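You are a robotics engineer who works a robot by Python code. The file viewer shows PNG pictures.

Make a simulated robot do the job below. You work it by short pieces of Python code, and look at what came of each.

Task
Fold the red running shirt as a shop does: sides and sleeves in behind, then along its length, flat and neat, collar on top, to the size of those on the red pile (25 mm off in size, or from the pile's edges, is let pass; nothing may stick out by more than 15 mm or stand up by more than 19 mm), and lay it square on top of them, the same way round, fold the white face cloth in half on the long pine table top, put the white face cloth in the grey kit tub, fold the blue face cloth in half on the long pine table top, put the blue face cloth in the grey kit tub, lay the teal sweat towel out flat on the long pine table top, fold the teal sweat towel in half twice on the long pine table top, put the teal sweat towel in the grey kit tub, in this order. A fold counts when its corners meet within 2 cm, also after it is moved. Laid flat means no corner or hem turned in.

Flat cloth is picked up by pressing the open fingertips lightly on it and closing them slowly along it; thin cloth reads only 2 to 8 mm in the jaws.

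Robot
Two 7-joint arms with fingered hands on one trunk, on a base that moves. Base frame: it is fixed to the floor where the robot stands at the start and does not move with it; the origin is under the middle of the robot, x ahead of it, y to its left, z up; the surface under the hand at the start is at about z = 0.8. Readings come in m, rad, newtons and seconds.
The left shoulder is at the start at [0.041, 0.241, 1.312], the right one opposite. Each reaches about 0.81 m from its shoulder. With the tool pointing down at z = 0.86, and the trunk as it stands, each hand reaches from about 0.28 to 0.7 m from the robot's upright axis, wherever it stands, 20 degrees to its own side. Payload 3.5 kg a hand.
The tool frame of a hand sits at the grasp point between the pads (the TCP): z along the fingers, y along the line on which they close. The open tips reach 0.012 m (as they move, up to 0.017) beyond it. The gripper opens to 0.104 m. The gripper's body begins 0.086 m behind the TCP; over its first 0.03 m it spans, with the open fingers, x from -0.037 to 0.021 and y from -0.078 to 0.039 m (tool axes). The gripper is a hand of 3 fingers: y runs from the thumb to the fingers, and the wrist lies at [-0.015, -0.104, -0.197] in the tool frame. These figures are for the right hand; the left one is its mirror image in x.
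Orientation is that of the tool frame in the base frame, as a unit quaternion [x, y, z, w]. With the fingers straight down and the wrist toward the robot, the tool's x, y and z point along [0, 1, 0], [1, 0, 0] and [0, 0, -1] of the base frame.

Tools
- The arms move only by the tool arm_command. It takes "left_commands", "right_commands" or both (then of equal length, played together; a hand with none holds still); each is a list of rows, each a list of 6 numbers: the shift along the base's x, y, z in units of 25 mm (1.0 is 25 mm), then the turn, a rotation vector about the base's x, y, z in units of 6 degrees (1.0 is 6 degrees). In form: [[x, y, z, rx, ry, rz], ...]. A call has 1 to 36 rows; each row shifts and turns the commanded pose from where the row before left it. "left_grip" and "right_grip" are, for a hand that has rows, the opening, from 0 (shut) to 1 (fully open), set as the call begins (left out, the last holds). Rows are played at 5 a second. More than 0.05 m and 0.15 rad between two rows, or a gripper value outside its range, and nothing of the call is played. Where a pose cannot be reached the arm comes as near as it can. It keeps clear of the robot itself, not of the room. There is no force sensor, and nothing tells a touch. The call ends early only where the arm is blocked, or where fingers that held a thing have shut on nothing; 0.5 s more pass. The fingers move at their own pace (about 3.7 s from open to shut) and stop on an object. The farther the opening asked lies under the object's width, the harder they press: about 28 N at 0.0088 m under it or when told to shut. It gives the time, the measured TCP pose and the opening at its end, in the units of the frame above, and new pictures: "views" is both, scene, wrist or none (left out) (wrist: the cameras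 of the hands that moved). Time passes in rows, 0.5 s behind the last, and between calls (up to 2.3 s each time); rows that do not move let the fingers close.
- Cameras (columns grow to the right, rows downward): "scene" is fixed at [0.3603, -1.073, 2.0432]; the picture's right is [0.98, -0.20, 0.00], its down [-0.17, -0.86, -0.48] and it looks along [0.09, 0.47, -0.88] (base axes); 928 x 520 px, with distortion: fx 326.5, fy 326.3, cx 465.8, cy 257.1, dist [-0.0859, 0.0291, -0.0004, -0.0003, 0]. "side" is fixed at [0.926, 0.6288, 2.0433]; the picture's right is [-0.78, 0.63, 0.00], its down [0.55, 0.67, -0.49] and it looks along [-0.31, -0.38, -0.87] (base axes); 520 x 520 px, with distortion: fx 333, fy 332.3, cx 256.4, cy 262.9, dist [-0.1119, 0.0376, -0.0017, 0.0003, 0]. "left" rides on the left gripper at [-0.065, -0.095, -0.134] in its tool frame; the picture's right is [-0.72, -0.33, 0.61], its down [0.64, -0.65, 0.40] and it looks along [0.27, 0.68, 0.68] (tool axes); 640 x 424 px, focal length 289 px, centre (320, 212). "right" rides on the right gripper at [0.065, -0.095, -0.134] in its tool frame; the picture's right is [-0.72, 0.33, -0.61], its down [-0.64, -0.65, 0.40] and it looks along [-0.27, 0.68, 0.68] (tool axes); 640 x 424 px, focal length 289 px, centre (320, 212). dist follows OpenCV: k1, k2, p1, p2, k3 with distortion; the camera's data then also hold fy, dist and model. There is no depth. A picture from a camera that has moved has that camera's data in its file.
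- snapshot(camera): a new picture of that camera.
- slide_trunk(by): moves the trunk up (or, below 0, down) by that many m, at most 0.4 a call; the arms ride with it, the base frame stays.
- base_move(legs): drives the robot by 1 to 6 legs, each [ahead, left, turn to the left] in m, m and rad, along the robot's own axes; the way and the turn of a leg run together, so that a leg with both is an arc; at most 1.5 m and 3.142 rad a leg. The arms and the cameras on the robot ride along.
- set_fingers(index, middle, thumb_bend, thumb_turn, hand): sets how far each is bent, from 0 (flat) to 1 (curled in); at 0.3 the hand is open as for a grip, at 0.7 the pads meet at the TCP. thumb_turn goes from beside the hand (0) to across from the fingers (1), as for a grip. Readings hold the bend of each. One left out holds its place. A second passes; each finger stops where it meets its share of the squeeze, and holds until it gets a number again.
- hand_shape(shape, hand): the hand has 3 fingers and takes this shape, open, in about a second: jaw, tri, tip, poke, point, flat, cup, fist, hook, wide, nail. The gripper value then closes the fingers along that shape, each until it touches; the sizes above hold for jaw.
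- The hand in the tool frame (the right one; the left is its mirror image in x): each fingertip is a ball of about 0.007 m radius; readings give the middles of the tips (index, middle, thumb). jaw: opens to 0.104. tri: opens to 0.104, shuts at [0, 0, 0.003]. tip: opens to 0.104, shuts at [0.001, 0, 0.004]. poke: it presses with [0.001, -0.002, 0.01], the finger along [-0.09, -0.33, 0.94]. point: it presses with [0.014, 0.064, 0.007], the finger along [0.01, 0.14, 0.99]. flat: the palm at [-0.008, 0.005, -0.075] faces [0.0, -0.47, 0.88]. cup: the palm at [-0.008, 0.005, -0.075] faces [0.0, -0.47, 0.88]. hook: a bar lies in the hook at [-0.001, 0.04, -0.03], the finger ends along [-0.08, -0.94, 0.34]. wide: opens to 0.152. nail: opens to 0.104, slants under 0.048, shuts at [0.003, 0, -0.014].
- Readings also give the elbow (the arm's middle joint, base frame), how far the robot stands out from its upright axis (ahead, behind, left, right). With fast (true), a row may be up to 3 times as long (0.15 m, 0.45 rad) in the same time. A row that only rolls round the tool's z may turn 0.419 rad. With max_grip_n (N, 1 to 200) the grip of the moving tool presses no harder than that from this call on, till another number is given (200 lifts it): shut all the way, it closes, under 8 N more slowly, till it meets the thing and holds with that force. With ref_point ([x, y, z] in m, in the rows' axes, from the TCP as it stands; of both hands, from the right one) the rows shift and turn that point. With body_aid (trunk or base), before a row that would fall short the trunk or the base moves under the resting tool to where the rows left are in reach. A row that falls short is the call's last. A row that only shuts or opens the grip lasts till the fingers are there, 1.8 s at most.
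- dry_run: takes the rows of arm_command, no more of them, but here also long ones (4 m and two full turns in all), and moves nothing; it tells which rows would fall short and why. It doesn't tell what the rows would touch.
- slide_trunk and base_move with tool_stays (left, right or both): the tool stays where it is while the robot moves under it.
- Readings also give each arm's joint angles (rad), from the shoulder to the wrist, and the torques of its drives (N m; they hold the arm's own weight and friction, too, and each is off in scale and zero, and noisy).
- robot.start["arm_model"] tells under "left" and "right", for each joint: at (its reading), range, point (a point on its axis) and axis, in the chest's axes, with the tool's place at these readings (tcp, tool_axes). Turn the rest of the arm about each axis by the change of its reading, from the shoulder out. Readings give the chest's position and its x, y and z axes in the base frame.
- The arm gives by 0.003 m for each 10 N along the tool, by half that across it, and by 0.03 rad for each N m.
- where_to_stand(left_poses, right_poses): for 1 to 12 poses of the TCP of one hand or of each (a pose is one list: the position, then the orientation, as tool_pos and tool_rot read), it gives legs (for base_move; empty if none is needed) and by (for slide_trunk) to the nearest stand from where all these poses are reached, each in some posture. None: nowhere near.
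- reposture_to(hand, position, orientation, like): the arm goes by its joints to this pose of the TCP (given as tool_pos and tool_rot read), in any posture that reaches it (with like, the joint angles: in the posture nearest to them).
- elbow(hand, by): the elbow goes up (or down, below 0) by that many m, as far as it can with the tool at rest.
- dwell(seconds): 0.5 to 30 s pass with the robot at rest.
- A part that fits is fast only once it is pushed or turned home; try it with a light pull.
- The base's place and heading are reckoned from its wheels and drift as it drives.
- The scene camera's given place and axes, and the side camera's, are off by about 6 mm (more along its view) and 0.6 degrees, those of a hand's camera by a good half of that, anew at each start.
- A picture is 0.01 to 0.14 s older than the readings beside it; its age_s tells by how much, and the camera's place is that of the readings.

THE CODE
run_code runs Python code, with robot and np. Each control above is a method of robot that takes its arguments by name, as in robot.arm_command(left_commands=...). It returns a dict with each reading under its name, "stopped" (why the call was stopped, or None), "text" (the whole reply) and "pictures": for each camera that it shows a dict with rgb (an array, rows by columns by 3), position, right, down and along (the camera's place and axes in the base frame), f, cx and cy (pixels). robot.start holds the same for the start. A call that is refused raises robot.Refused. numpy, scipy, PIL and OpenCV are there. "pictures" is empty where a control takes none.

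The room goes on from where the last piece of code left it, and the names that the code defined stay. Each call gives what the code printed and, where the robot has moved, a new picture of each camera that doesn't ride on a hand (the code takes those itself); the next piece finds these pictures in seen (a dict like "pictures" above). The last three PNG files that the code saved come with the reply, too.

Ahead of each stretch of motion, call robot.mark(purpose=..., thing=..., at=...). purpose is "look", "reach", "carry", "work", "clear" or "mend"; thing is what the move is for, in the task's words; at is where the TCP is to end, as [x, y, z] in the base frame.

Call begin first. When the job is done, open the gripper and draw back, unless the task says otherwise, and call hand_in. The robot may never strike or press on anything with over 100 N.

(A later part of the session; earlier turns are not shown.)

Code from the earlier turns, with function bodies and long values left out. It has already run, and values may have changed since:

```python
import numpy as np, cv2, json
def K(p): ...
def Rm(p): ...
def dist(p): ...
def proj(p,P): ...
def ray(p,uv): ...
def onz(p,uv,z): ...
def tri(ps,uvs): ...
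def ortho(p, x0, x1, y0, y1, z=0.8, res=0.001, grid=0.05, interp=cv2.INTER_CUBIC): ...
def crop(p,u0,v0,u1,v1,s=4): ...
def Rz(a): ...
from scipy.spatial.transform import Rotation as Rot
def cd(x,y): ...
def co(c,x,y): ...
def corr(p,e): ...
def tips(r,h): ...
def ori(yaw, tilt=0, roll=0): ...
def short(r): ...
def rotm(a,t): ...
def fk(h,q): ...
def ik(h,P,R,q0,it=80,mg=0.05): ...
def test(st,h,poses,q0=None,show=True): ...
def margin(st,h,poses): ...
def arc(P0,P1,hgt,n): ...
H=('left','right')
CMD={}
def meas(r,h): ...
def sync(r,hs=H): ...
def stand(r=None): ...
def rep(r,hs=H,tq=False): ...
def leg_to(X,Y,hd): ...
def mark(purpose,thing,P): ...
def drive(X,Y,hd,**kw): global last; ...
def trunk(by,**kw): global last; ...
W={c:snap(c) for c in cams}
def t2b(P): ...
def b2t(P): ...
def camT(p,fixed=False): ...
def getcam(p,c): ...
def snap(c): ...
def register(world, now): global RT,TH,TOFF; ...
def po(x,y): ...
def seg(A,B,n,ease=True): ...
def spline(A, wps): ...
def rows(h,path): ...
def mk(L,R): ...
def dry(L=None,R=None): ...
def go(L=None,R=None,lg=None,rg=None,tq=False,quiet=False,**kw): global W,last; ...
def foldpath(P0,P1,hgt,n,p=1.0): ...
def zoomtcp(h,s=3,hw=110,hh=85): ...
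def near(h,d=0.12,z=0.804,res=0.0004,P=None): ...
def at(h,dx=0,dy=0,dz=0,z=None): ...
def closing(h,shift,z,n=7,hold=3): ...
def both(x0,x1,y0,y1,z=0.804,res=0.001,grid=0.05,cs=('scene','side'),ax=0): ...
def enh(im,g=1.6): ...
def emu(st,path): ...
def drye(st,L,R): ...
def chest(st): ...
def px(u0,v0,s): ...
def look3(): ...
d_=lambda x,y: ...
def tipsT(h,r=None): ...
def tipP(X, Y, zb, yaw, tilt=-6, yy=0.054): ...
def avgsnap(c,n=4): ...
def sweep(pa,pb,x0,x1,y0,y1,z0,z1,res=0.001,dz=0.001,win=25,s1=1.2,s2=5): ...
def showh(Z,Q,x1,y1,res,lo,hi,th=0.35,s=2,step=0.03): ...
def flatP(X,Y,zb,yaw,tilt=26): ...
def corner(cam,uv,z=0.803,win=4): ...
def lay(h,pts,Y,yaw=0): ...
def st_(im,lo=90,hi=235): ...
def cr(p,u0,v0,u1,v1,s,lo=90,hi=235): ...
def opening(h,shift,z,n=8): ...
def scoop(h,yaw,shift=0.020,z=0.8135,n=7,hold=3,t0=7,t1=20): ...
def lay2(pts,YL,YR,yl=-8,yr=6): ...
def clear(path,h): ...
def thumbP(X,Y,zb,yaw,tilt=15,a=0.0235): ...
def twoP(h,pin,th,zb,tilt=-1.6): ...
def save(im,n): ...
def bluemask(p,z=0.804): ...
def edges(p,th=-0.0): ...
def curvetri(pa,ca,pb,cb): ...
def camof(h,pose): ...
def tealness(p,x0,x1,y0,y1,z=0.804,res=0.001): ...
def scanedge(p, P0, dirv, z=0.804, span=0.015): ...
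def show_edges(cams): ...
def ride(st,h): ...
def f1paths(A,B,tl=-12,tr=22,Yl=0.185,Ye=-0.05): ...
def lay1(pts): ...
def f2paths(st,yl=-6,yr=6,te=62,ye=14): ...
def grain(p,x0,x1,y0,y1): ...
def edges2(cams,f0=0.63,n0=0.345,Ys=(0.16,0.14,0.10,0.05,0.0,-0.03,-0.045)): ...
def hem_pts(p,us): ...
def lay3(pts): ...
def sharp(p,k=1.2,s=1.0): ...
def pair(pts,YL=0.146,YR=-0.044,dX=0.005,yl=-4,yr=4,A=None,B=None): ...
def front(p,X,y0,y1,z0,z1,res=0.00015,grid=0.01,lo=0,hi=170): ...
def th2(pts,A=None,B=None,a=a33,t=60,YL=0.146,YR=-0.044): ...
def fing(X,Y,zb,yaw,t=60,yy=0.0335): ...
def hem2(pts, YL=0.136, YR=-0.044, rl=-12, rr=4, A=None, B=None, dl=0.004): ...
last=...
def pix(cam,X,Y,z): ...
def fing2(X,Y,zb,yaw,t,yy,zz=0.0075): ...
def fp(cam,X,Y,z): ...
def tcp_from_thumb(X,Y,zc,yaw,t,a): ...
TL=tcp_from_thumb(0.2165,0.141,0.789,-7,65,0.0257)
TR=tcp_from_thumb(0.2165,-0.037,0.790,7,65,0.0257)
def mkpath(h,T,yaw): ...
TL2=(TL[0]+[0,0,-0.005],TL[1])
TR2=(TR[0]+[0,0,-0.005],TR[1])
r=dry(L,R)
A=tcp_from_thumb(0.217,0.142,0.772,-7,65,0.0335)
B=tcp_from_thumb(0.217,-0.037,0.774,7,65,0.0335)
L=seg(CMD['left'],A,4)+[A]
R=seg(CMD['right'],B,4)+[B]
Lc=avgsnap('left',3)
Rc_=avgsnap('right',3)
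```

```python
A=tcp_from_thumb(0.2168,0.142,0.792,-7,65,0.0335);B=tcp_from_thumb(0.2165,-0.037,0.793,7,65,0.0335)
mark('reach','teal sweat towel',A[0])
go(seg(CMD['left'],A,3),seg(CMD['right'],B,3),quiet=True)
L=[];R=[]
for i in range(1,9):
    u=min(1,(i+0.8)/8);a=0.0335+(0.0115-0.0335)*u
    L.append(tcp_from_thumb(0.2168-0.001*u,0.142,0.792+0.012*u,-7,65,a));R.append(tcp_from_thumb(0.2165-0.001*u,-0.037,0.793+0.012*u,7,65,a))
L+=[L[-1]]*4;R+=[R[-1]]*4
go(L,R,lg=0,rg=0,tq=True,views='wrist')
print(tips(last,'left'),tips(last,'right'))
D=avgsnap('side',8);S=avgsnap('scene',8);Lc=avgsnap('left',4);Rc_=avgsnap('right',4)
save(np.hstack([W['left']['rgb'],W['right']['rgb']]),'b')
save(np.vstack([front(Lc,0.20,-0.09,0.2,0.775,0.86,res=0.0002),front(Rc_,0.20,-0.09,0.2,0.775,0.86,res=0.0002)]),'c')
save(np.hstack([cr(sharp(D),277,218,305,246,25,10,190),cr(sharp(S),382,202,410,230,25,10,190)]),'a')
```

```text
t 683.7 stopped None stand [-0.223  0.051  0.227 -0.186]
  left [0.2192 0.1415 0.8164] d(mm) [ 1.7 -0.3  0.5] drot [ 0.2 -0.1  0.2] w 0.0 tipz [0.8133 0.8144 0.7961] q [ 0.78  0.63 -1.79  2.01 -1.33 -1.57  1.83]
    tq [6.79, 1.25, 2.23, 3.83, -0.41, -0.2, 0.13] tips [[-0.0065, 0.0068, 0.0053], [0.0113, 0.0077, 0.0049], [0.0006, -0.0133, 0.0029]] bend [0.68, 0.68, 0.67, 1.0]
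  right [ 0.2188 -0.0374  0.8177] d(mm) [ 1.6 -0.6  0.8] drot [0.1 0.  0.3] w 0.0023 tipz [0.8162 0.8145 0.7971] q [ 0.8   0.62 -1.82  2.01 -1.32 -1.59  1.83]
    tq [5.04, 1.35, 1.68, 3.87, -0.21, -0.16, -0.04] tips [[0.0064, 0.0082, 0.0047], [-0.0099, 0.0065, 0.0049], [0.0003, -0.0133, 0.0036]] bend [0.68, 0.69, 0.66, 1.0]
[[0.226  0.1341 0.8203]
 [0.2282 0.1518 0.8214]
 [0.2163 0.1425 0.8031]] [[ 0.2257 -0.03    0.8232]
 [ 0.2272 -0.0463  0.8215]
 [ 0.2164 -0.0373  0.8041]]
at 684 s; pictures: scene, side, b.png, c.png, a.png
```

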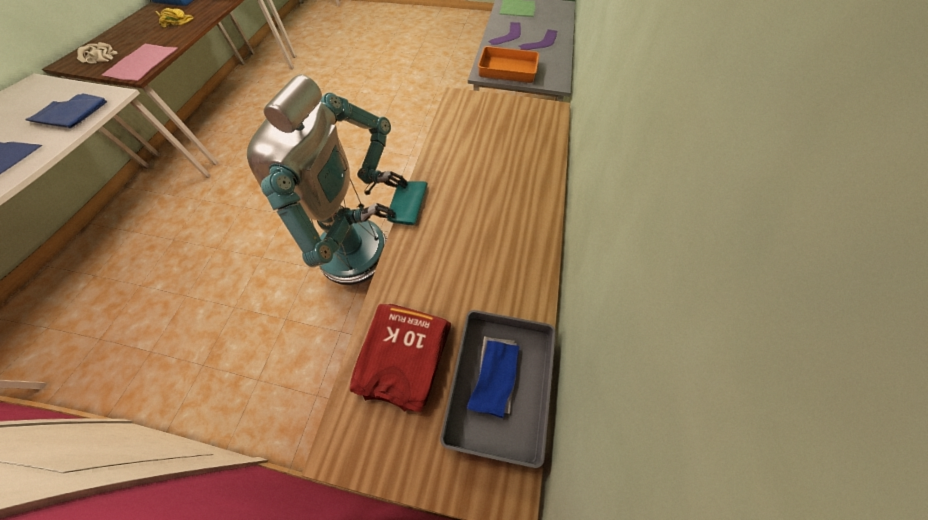

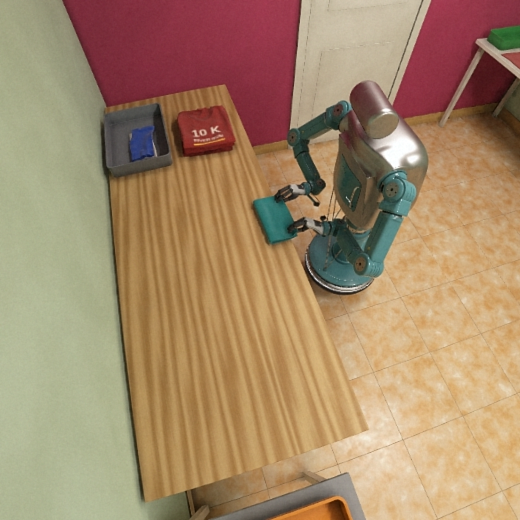

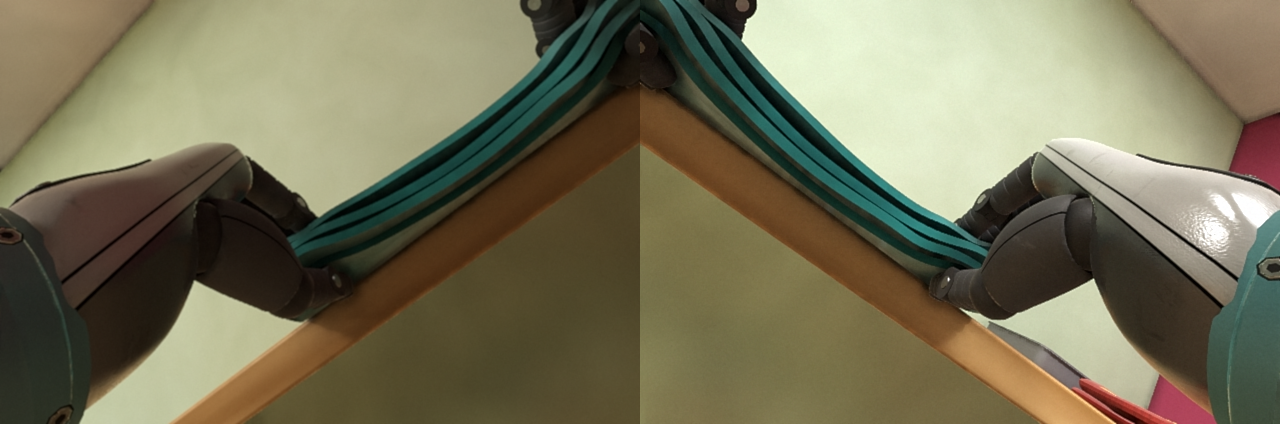

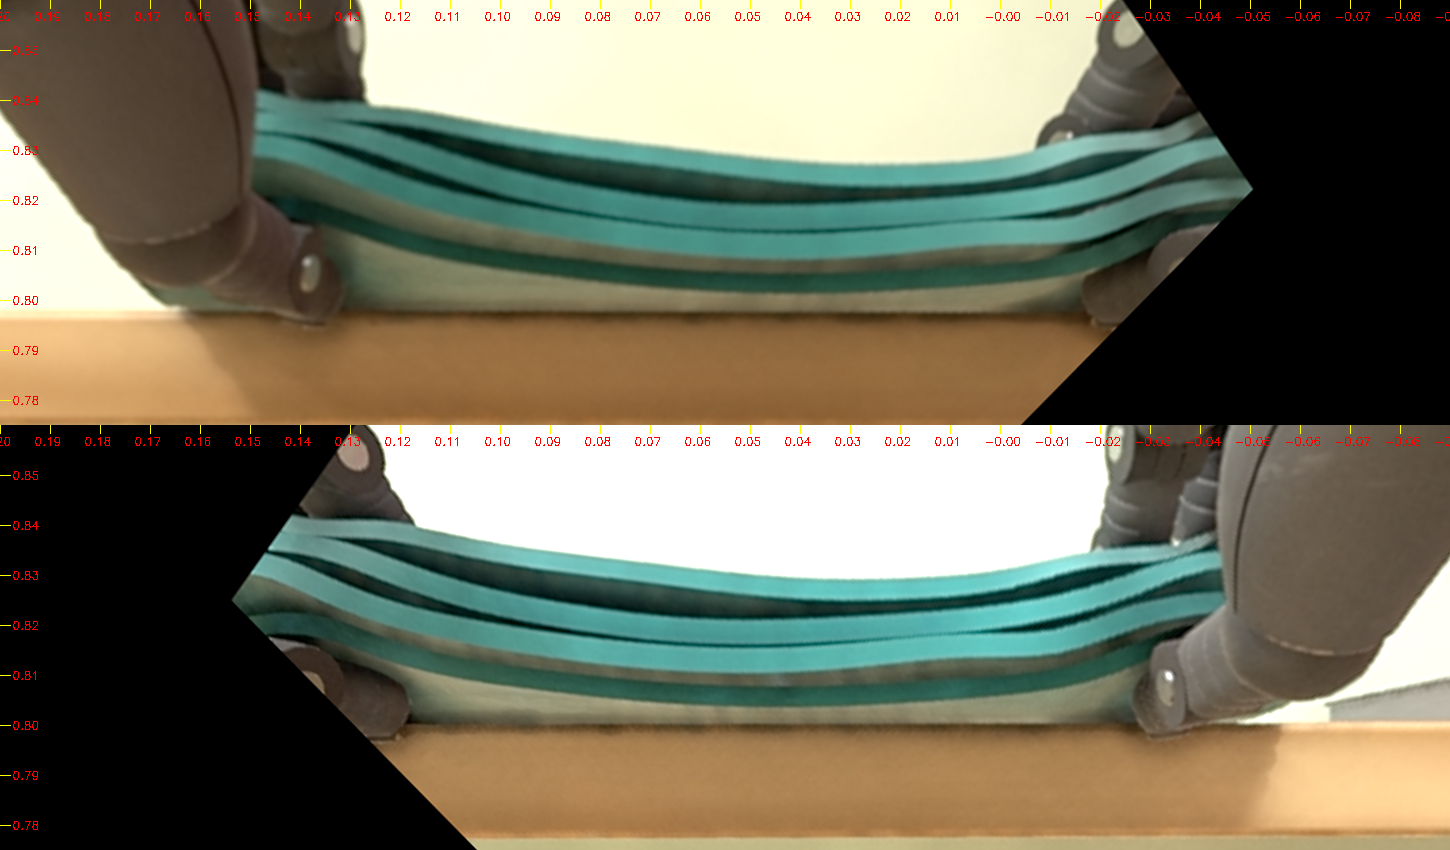

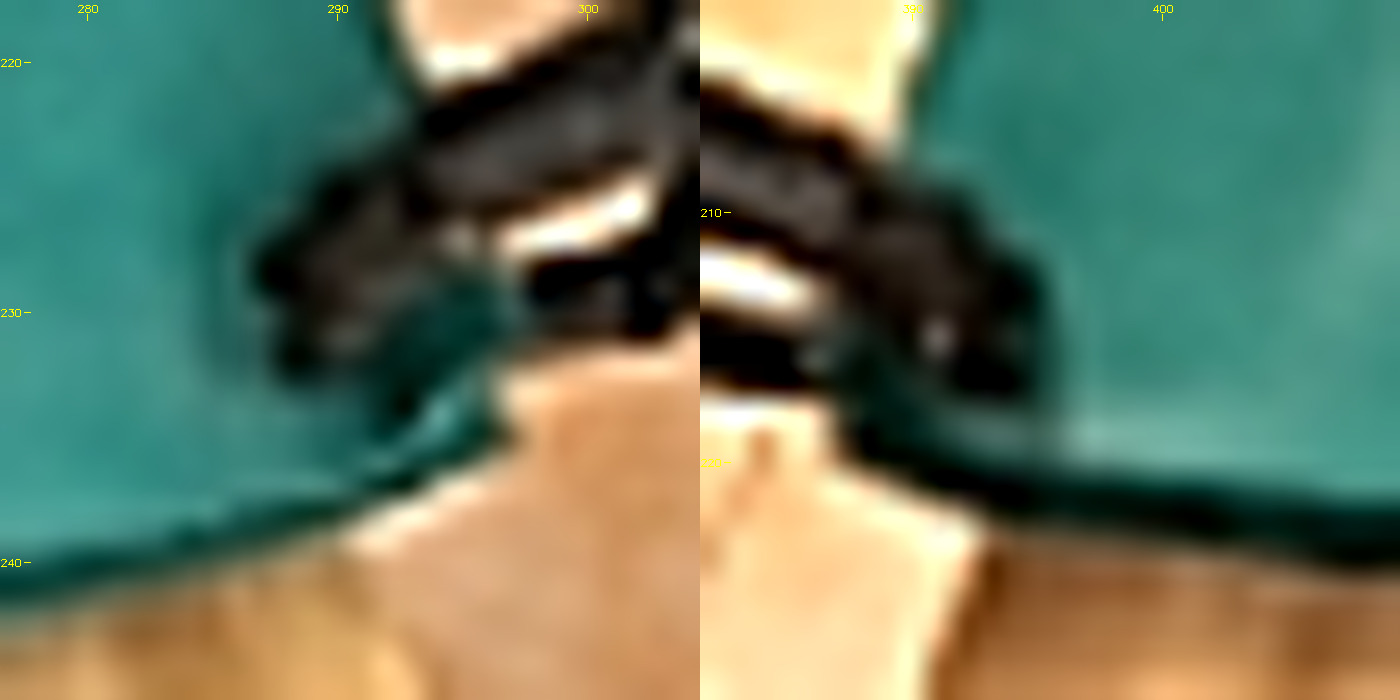

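```python
G0={h:CMD[h] for h in H}
def Ry_(d): return Rot.from_euler('y',d,degrees=True).as_matrix()
def pk(pts,Yc,A=None,B=None,half=0.0893,dX=0.0):
    L=spline(A or CMD['left'],[(np.array([X+dX,Yc+half,z]),Ry_(65-t)@G0['left'][1],n) for X,z,t,n in pts])
    R=spline(B or CMD['right'],[(np.array([X-dX,Yc-half,z+0.001]),Ry_(65-t)@G0['right'][1],n) for X,z,t,n in pts])
    return L,R
print(G0['left'][0],G0['right'][0])
L,R=pk([(0.226,0.855,60,4),(0.268,0.925,48,4),(0.35,1.01,38,4),(0.475,1.05,32,6)],0.0525)
print(margin(stand(),'left',L),margin(stand(),'right',R))
r=dry(L,R)
if 'fall short' not in r['text']:
    mark('carry','teal sweat towel',L[-1][0])
    go(L,R,views='wrist')
    print(last['left_fingertips'],last['right_fingertips'])
    D=avgsnap('side',8);S=avgsnap('scene',8)
    save(np.hstack([W['left']['rgb'],W['right']['rgb']]),'b')
    save(np.hstack([cr(sharp(S),400,130,500,230,7,10,220),cr(sharp(D),180,140,280,240,7,10,220)]),'a')
```

```text
[0.2175 0.1418 0.8159] [ 0.2172 -0.0368  0.8169]
0.01513722075967222 0.01417119482675333
every row is in reach
left fingertips at the last pose, as now bent (base frame): [[0.503, -0.041, 1.05], [0.512, -0.025, 1.05], [0.49, -0.028, 1.041]]
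right fingertips at the last pose, as now bent (base frame): [[0.444, -0.194, 1.052], [0.439, -0.212, 1.05], [0.423, -0.196, 1.041]]
t 688.0 stopped None stand [-0.223  0.051  0.227 -0.186]
  left [0.4761 0.1408 1.0509] d(mm) [ 1.1 -1.   0.9] drot [ 0.  -0.5 -0.1] w 0.0 tipz [1.0438 1.0431 1.0338] q [ 1.55  0.48 -1.14  1.67  0.39 -1.18  1.08]
  right [ 0.4762 -0.0371  1.0514] d(mm) [ 1.2 -0.3  0.4] drot [0.2 0.1 0.1] w 0.0 tipz [1.0449 1.0425 1.0328] q [ 1.54  0.47 -1.13  1.67  0.4  -1.2   1.08]
[[-0.0057, 0.0067, 0.0049], [0.0113, 0.0074, 0.0048], [-0.0003, -0.0129, 0.0038]] [[0.0058, 0.006, 0.0037], [-0.0099, 0.0055, 0.0049], [0.001, -0.0152, 0.0043]]
at 697 s; pictures: scene, side, b.png, a.png
```

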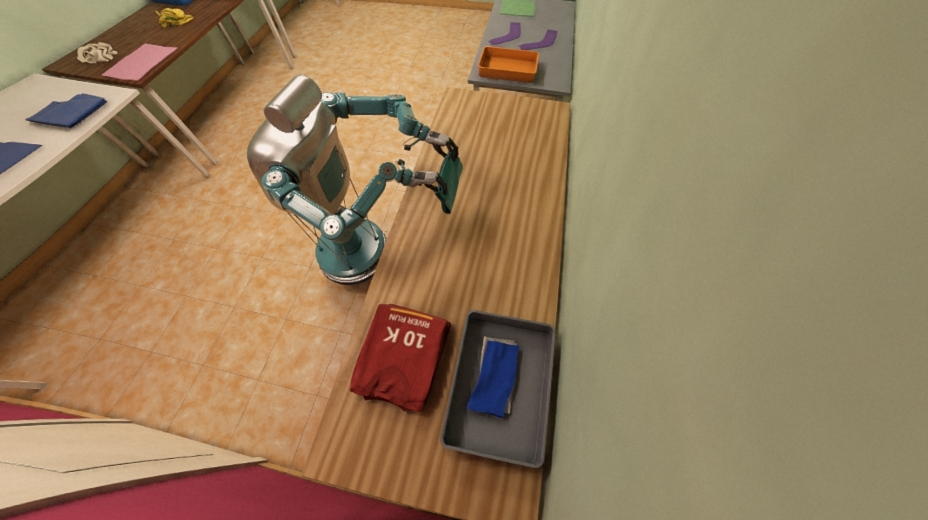

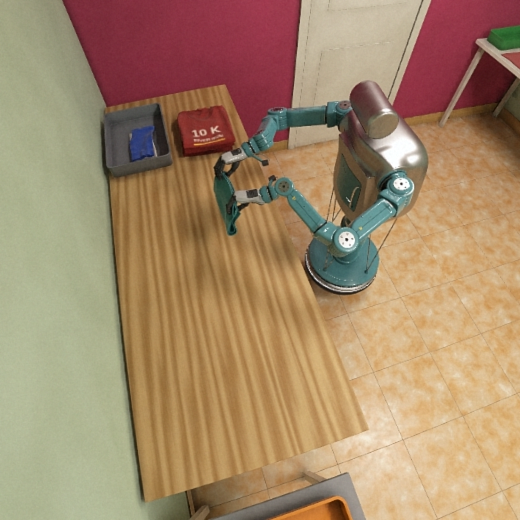

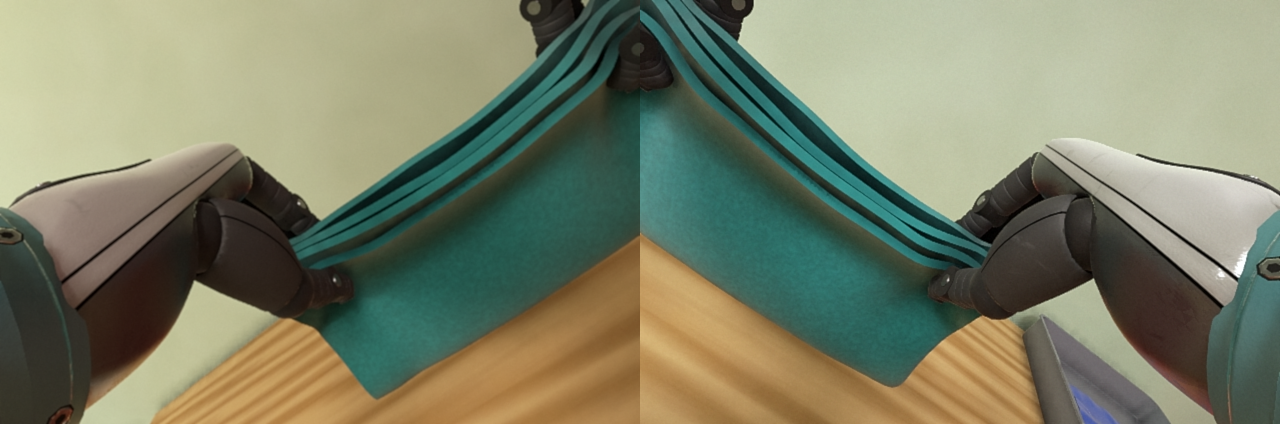

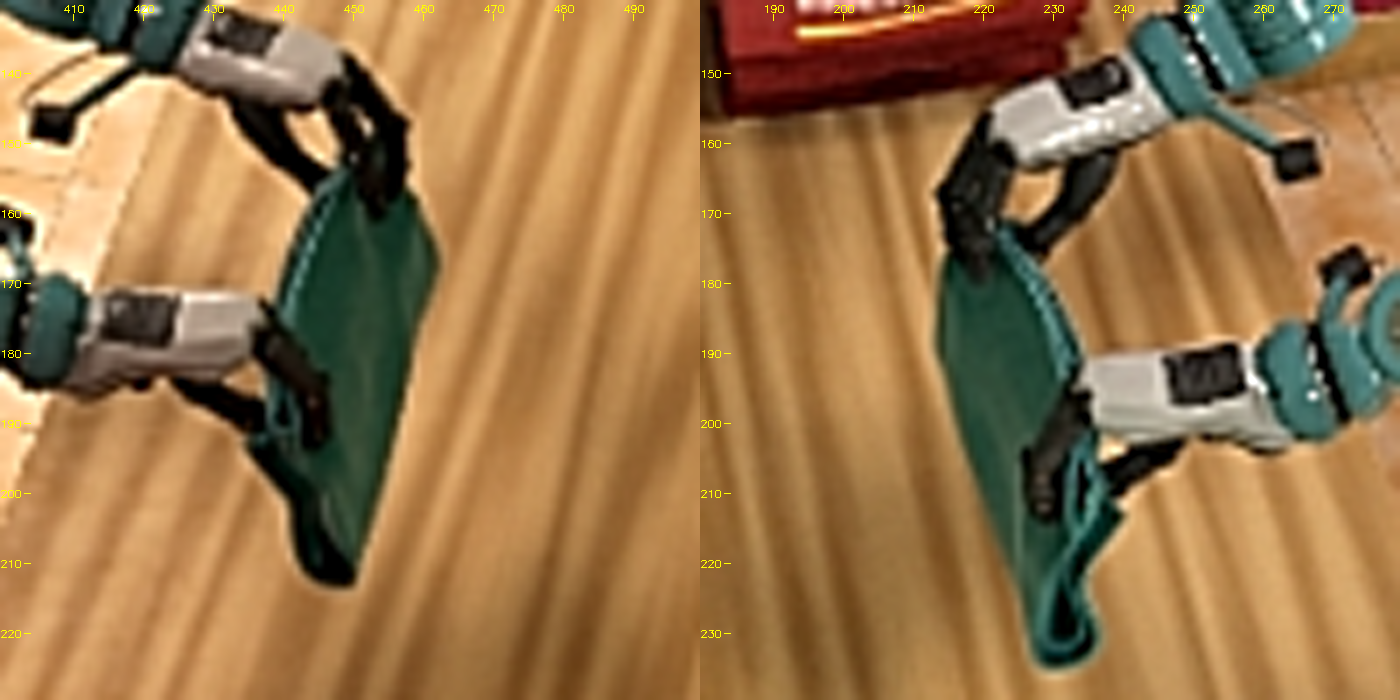

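```python
print(tri([S,D],[np.array([[462,167.]]),np.array([[230.5,234.5]])]),tri([S,D],[np.array([[448,213.5]]),np.array([[213.5,190.]])]))
print(leg_to(0.045,-0.63,0))
mark('carry','teal sweat towel',[0.745,-0.63,1.05])
drive(0.045,-0.63,0)
print(stand(),last['stopped'])
S=avgsnap('scene',8);D=avgsnap('side',8);Lc=avgsnap('left',3);Rc_=avgsnap('right',3)
save(np.hstack([Lc['rgb'],Rc_['rgb']]),'b')
save(np.hstack([cr(sharp(S),430,270,570,470,4,10,220),cr(sharp(D),80,40,220,240,4,10,220)]),'a')
save(np.hstack([ortho(Lc,0.62,1.02,-0.95,-0.4,0.879,0.0008),ortho(Rc_,0.62,1.02,-0.95,-0.4,0.879,0.0008)]),'c')
```

```text
(array([0.5035, 0.1854, 0.958 ]), [0.0047, 0.0047]) (array([ 0.5075, -0.074 ,  0.9485]), [0.0039, 0.0039])
[0.26665087331773796, -0.6814923268594871, -0.003954284521240303]
t 702.3 stopped None stand [ 0.049 -0.636 -0.518 -0.186]
  left [ 0.7488 -0.5532  1.0501] d(mm) [0. 0. 0.] drot [0. 0. 0.] w 0.0 tipz [1.0429 1.0422 1.033 ] q [ 1.55  0.48 -1.14  1.67  0.4  -1.18  1.08]
  right [ 0.7476 -0.7315  1.0513] d(mm) [0. 0. 0.] drot [0. 0. 0.] w 0.0 tipz [1.0448 1.0424 1.0326] q [ 1.54  0.47 -1.13  1.66  0.39 -1.2   1.08]
(np.float64(0.04924214314343773), np.float64(-0.6364956364956486), np.float64(-0.5182813196090922), -0.18599999999999994) None
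at 702 s; pictures: scene, side, b.png, a.png, c.png
```

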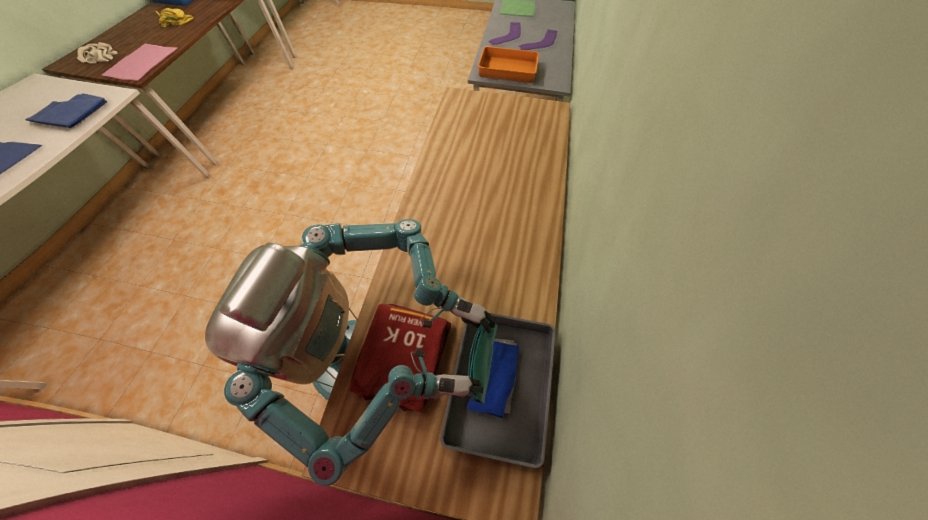

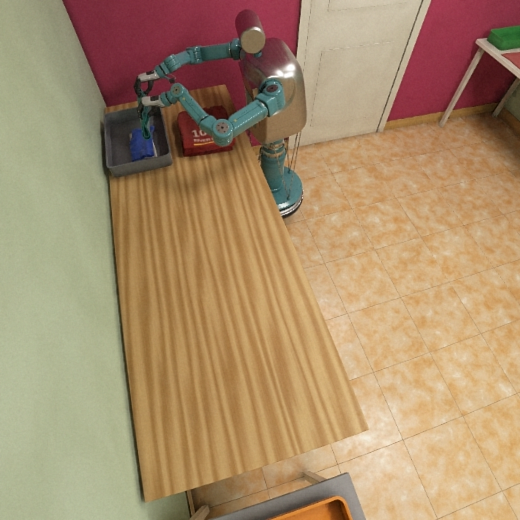

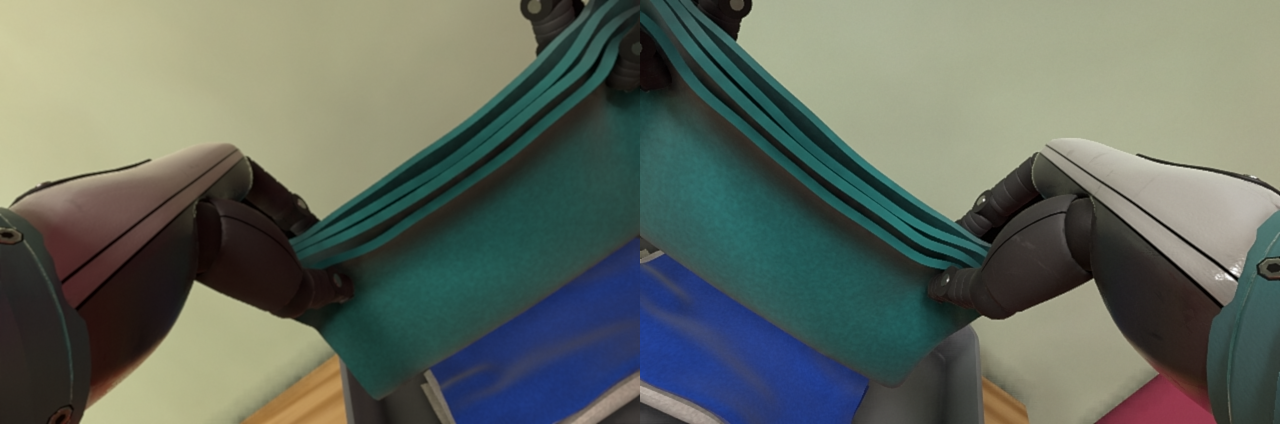

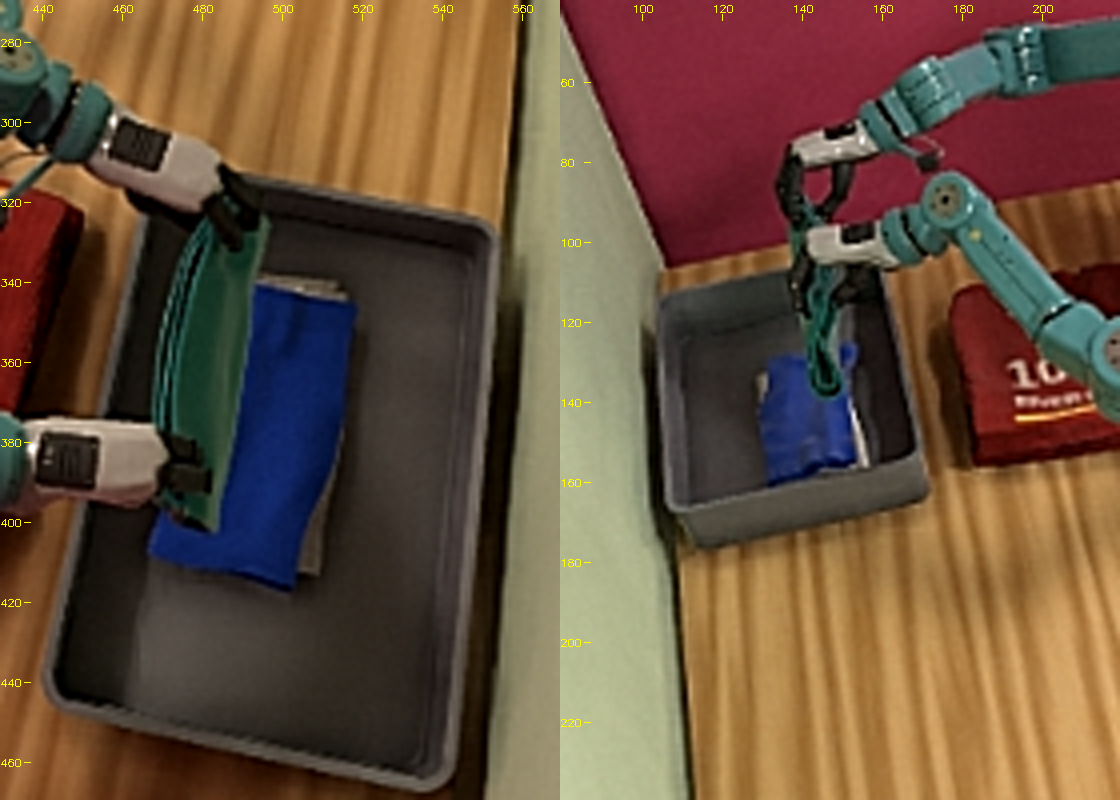

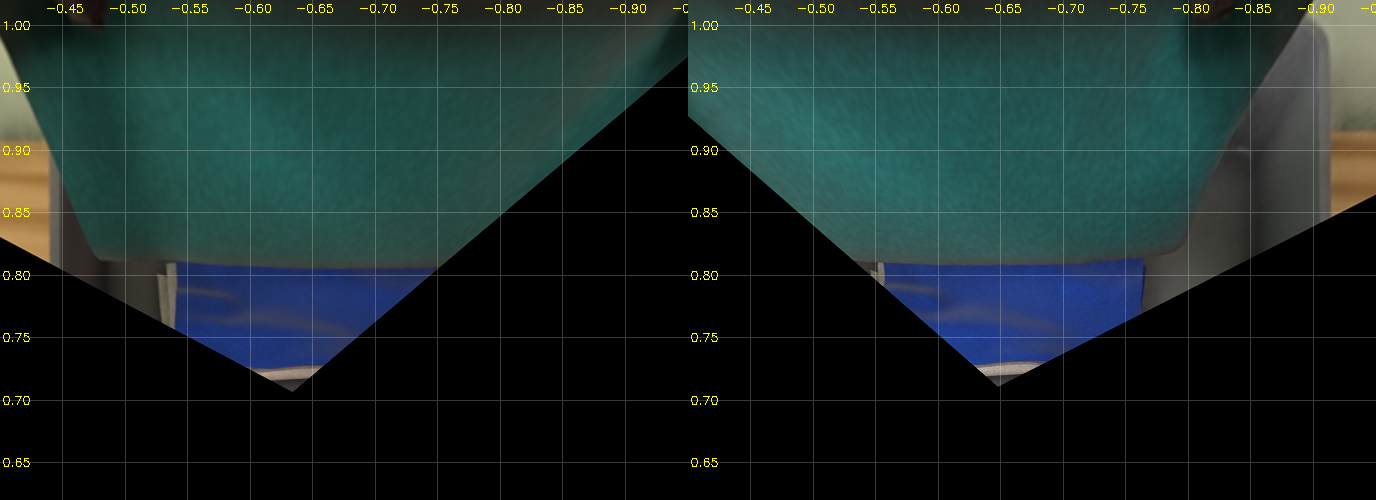

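```python
save(np.hstack([ortho(sharp(S),0.65,1.02,-0.93,-0.42,0.82,0.001),ortho(Lc,0.65,1.02,-0.93,-0.42,0.82,0.001),ortho(Rc_,0.65,1.02,-0.93,-0.42,0.82,0.001)]),'c')
im=cr(sharp(S),450,295,520,410,8,10,220).copy()
for h in H:
    for q in proj(S,tips(last,h)):
        cv2.circle(im,(int((q[0]-450)*8),int((q[1]-295)*8)),4,(255,255,0),1)
im2=cr(sharp(D),120,60,190,175,8,10,220).copy()
for h in H:
    for q in proj(D,tips(last,h)):
        cv2.circle(im2,(int((q[0]-120)*8),int((q[1]-60)*8)),4,(255,255,0),1)
save(np.hstack([im,im2]),'a')
print(onz(Rc_,np.array([[336,332.]]),0.879),onz(Lc,np.array([[343,380.],[349,420]]),0.879))
```

```text
[[ 0.9985 -0.9082  0.879 ]] [[ 0.8611 -0.4415  0.879 ]
 [ 0.8118 -0.4424  0.879 ]]
at 702 s; pictures: c.png, a.png
```

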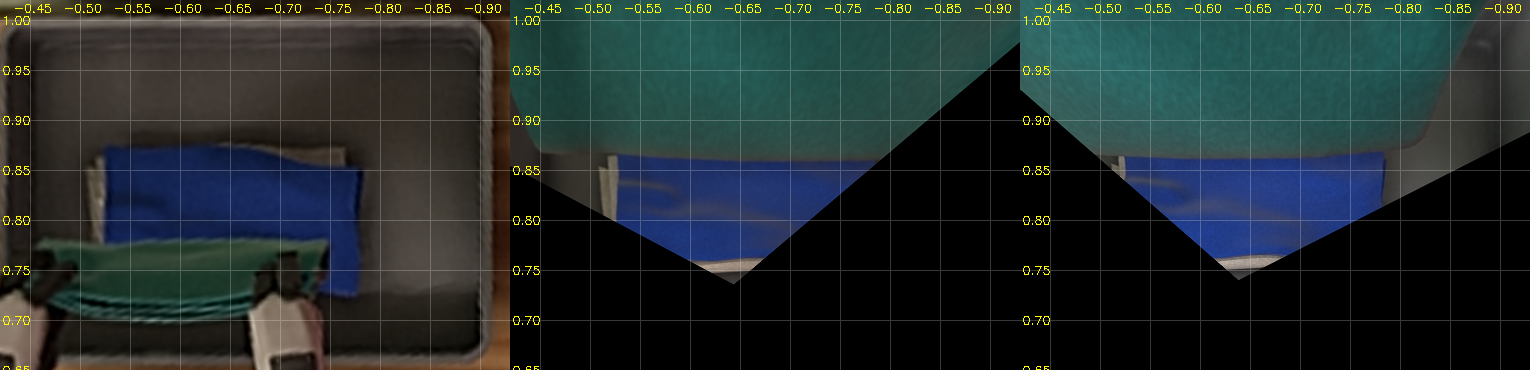

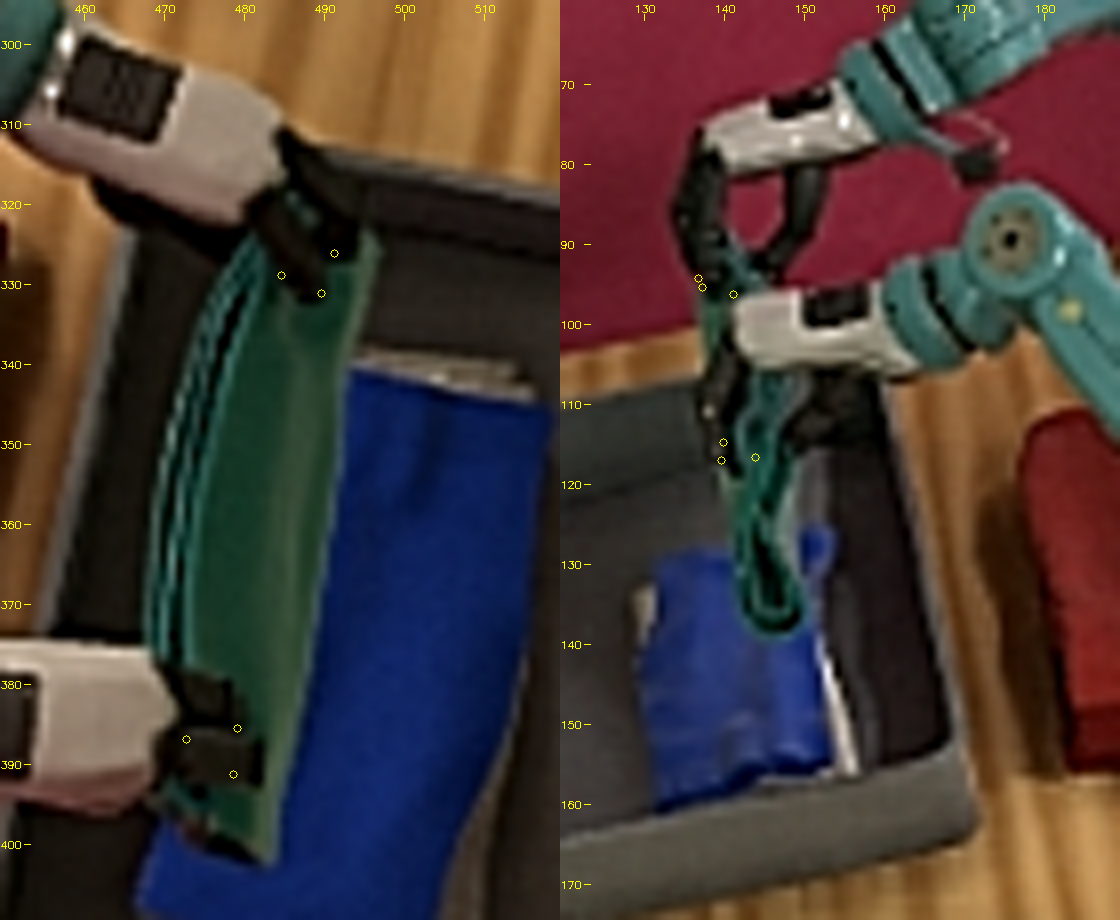

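```python
pts=[(0.82,1.012,40,4),(0.870,0.950,45,4),(0.872,0.919,45,3),(0.846,0.899,42,3),(0.820,0.877,37,3),(0.804,0.862,33,3)]
L,R=pk(pts,-0.653)
print(margin(stand(),'left',L),margin(stand(),'right',R),clear(L,'left'),clear(R,'right'))
r=dry(L,R)
if 'fall short' not in r['text']:
    mark('carry','teal sweat towel',L[-1][0])
    go(L,R,views='wrist')
    S=avgsnap('scene',8);D=avgsnap('side',8)
    save(np.hstack([W['left']['rgb'],W['right']['rgb']]),'b')
    save(np.hstack([cr(sharp(S),455,315,545,430,7,10,200),cr(sharp(D),100,80,190,195,7,10,200)]),'a')
    save(ortho(sharp(S),0.65,1.02,-0.93,-0.42,0.83,0.0005)*1.5,'c')
```

```text
0.019370980733187437 0.021661631572909013 0.028677640803050457 0.02958832747655469
every row is in reach
left fingertips at the last pose, as now bent (base frame): [[0.546, -0.817, 0.862], [0.555, -0.801, 0.861], [0.533, -0.804, 0.851]]
right fingertips at the last pose, as now bent (base frame): [[0.484, -0.97, 0.863], [0.48, -0.985, 0.861], [0.466, -0.97, 0.852]]
t 706.9 stopped None stand [ 0.049 -0.637 -0.518 -0.186]
  left [ 0.8041 -0.5639  0.8621] d(mm) [ 0.1 -0.2  0.1] drot [-0.   0.1  0. ] w 0.0 tipz [0.8534 0.8535 0.844 ] q [ 1.25  0.31 -1.2   1.21 -0.02 -0.76  1.26]
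  right [ 0.8037 -0.7423  0.8631] d(mm) [-0.3  0.   0.1] drot [-0.  -0.1 -0.1] w 0.0 tipz [0.8549 0.8529 0.8446] q [ 1.23  0.35 -1.17  1.24  0.   -0.73  1.22]
at 707 s; pictures: scene, side, b.png, a.png, c.png
```

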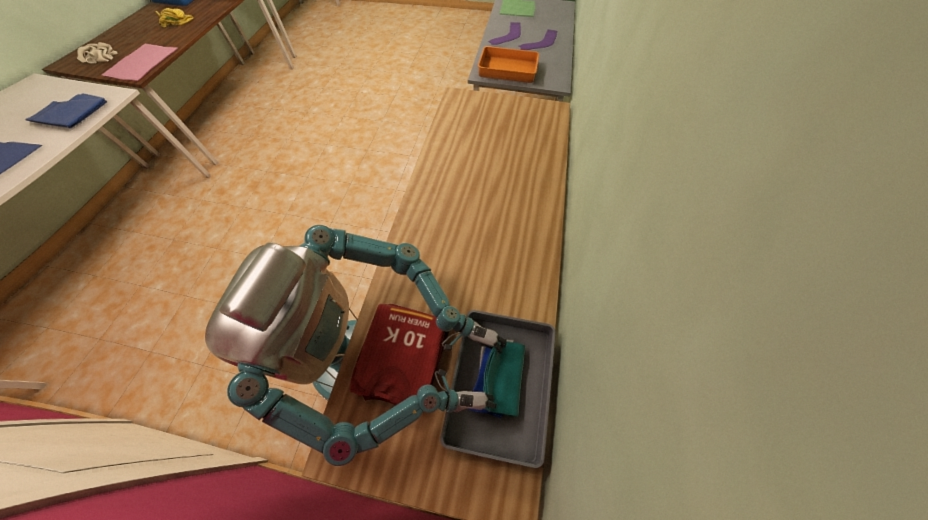

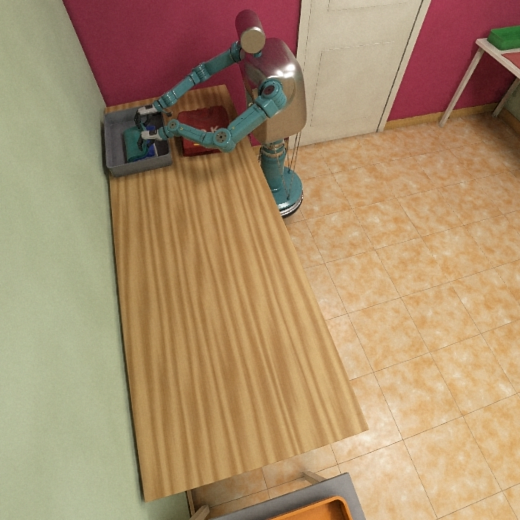

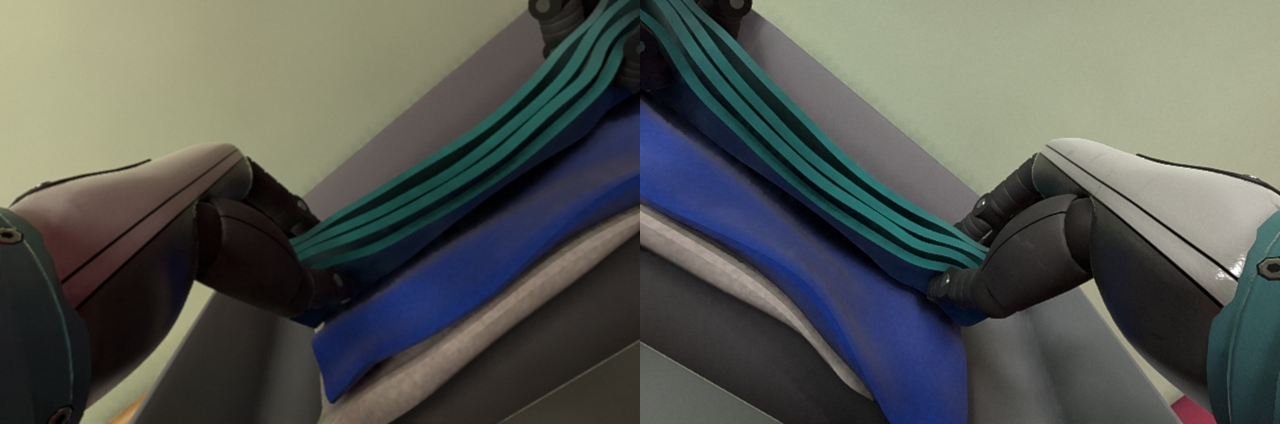

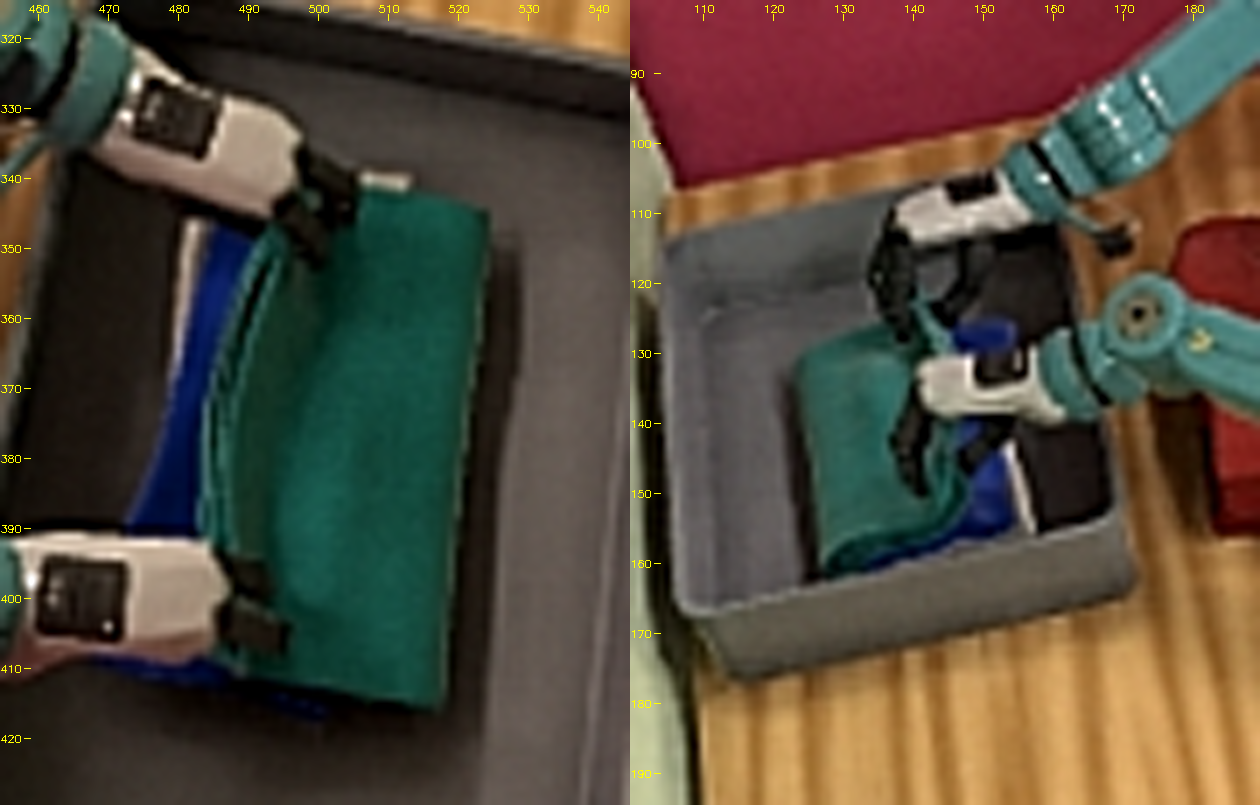

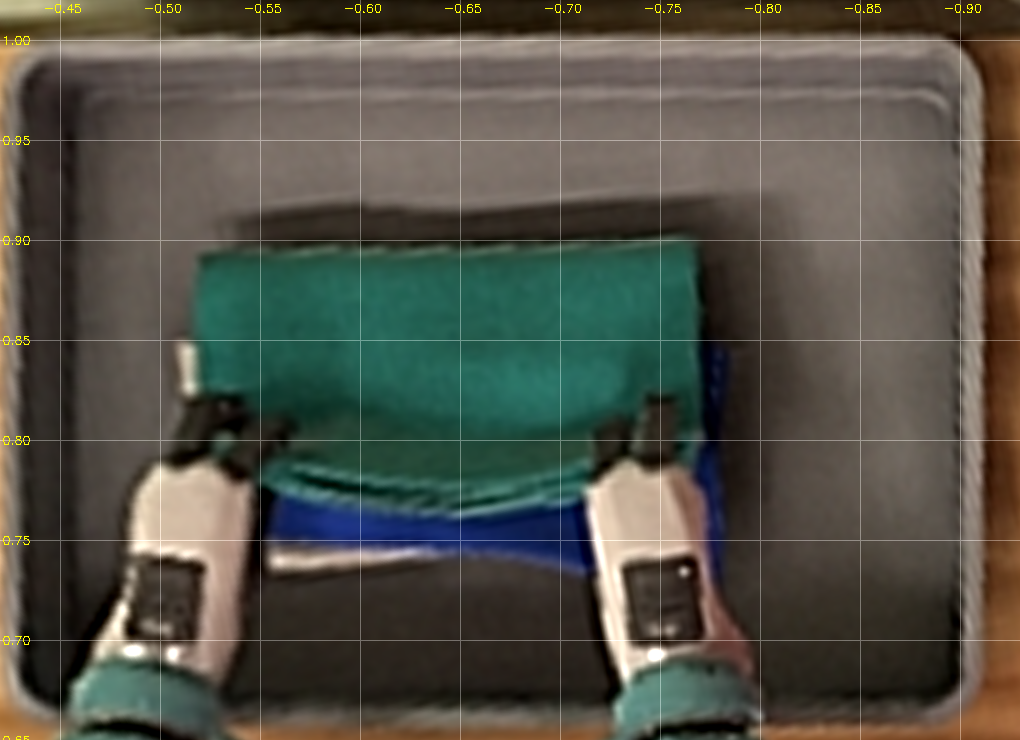

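```python
L,R=pk([(0.797,0.866,30,4),(0.781,0.876,24,6)],-0.653)
L+=[L[-1]]*2;R+=[R[-1]]*2
print(margin(stand(),'left',L),margin(stand(),'right',R),clear(L,'left'),clear(R,'right'))
r=dry(L,R)
if 'fall short' not in r['text']:
    mark('clear','teal sweat towel',L[-1][0])
    try: go(L,R,lg=0.65,rg=0.65,views='wrist')
    except RuntimeError as e: print(e)
    print(tips(last,'left'),tips(last,'right'))
    S=avgsnap('scene',8);D=avgsnap('side',8);Lc=avgsnap('left',4);Rc_=avgsnap('right',4)
    save(np.hstack([Lc['rgb'],Rc_['rgb']])*1.4,'b')
    save(np.hstack([cr(sharp(S),455,315,545,430,7,10,200),cr(sharp(D),100,80,190,195,7,10,200)]),'a')
    save(np.vstack([front(Lc,0.765,-0.80,-0.49,0.80,0.89,res=0.00022,hi=130),front(Rc_,0.765,-0.80,-0.49,0.80,0.89,res=0.00022,hi=130)]),'c')
```

```text
0.0623607469068127 0.06516676831000545 0.03239870638444367 0.03331314446968632
every row is in reach
left fingertips at the last pose, as now bent (base frame): [[0.523, -0.808, 0.874], [0.533, -0.79, 0.873], [0.509, -0.794, 0.866]]
right fingertips at the last pose, as now bent (base frame): [[0.462, -0.961, 0.875], [0.456, -0.979, 0.873], [0.442, -0.962, 0.867]]
t 709.6 stopped None stand [ 0.049 -0.637 -0.518 -0.186]
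  left [ 0.7811 -0.5637  0.8762] d(mm) [0.1 0.  0.2] drot [-0.2 -0.   0. ] w 0.0668 tipz [0.883  0.881  0.8491] q [ 1.32  0.35 -1.2   1.32  0.26 -0.92  1.11]
  right [ 0.781  -0.7425  0.8774] d(mm) [-0.  -0.2  0.4] drot [-0.1 -0.3 -0.1] w 0.0686 tipz [0.8842 0.8836 0.8496] q [ 1.31  0.4  -1.19  1.34  0.29 -0.89  1.07]
[[ 0.8197 -0.5729  0.89  ]
 [ 0.8203 -0.5547  0.888 ]
 [ 0.744  -0.5615  0.8561]] [[ 0.8202 -0.7336  0.8912]
 [ 0.8199 -0.7504  0.8906]
 [ 0.7439 -0.7444  0.8566]]
at 710 s; pictures: scene, side, b.png, a.png, c.png
```

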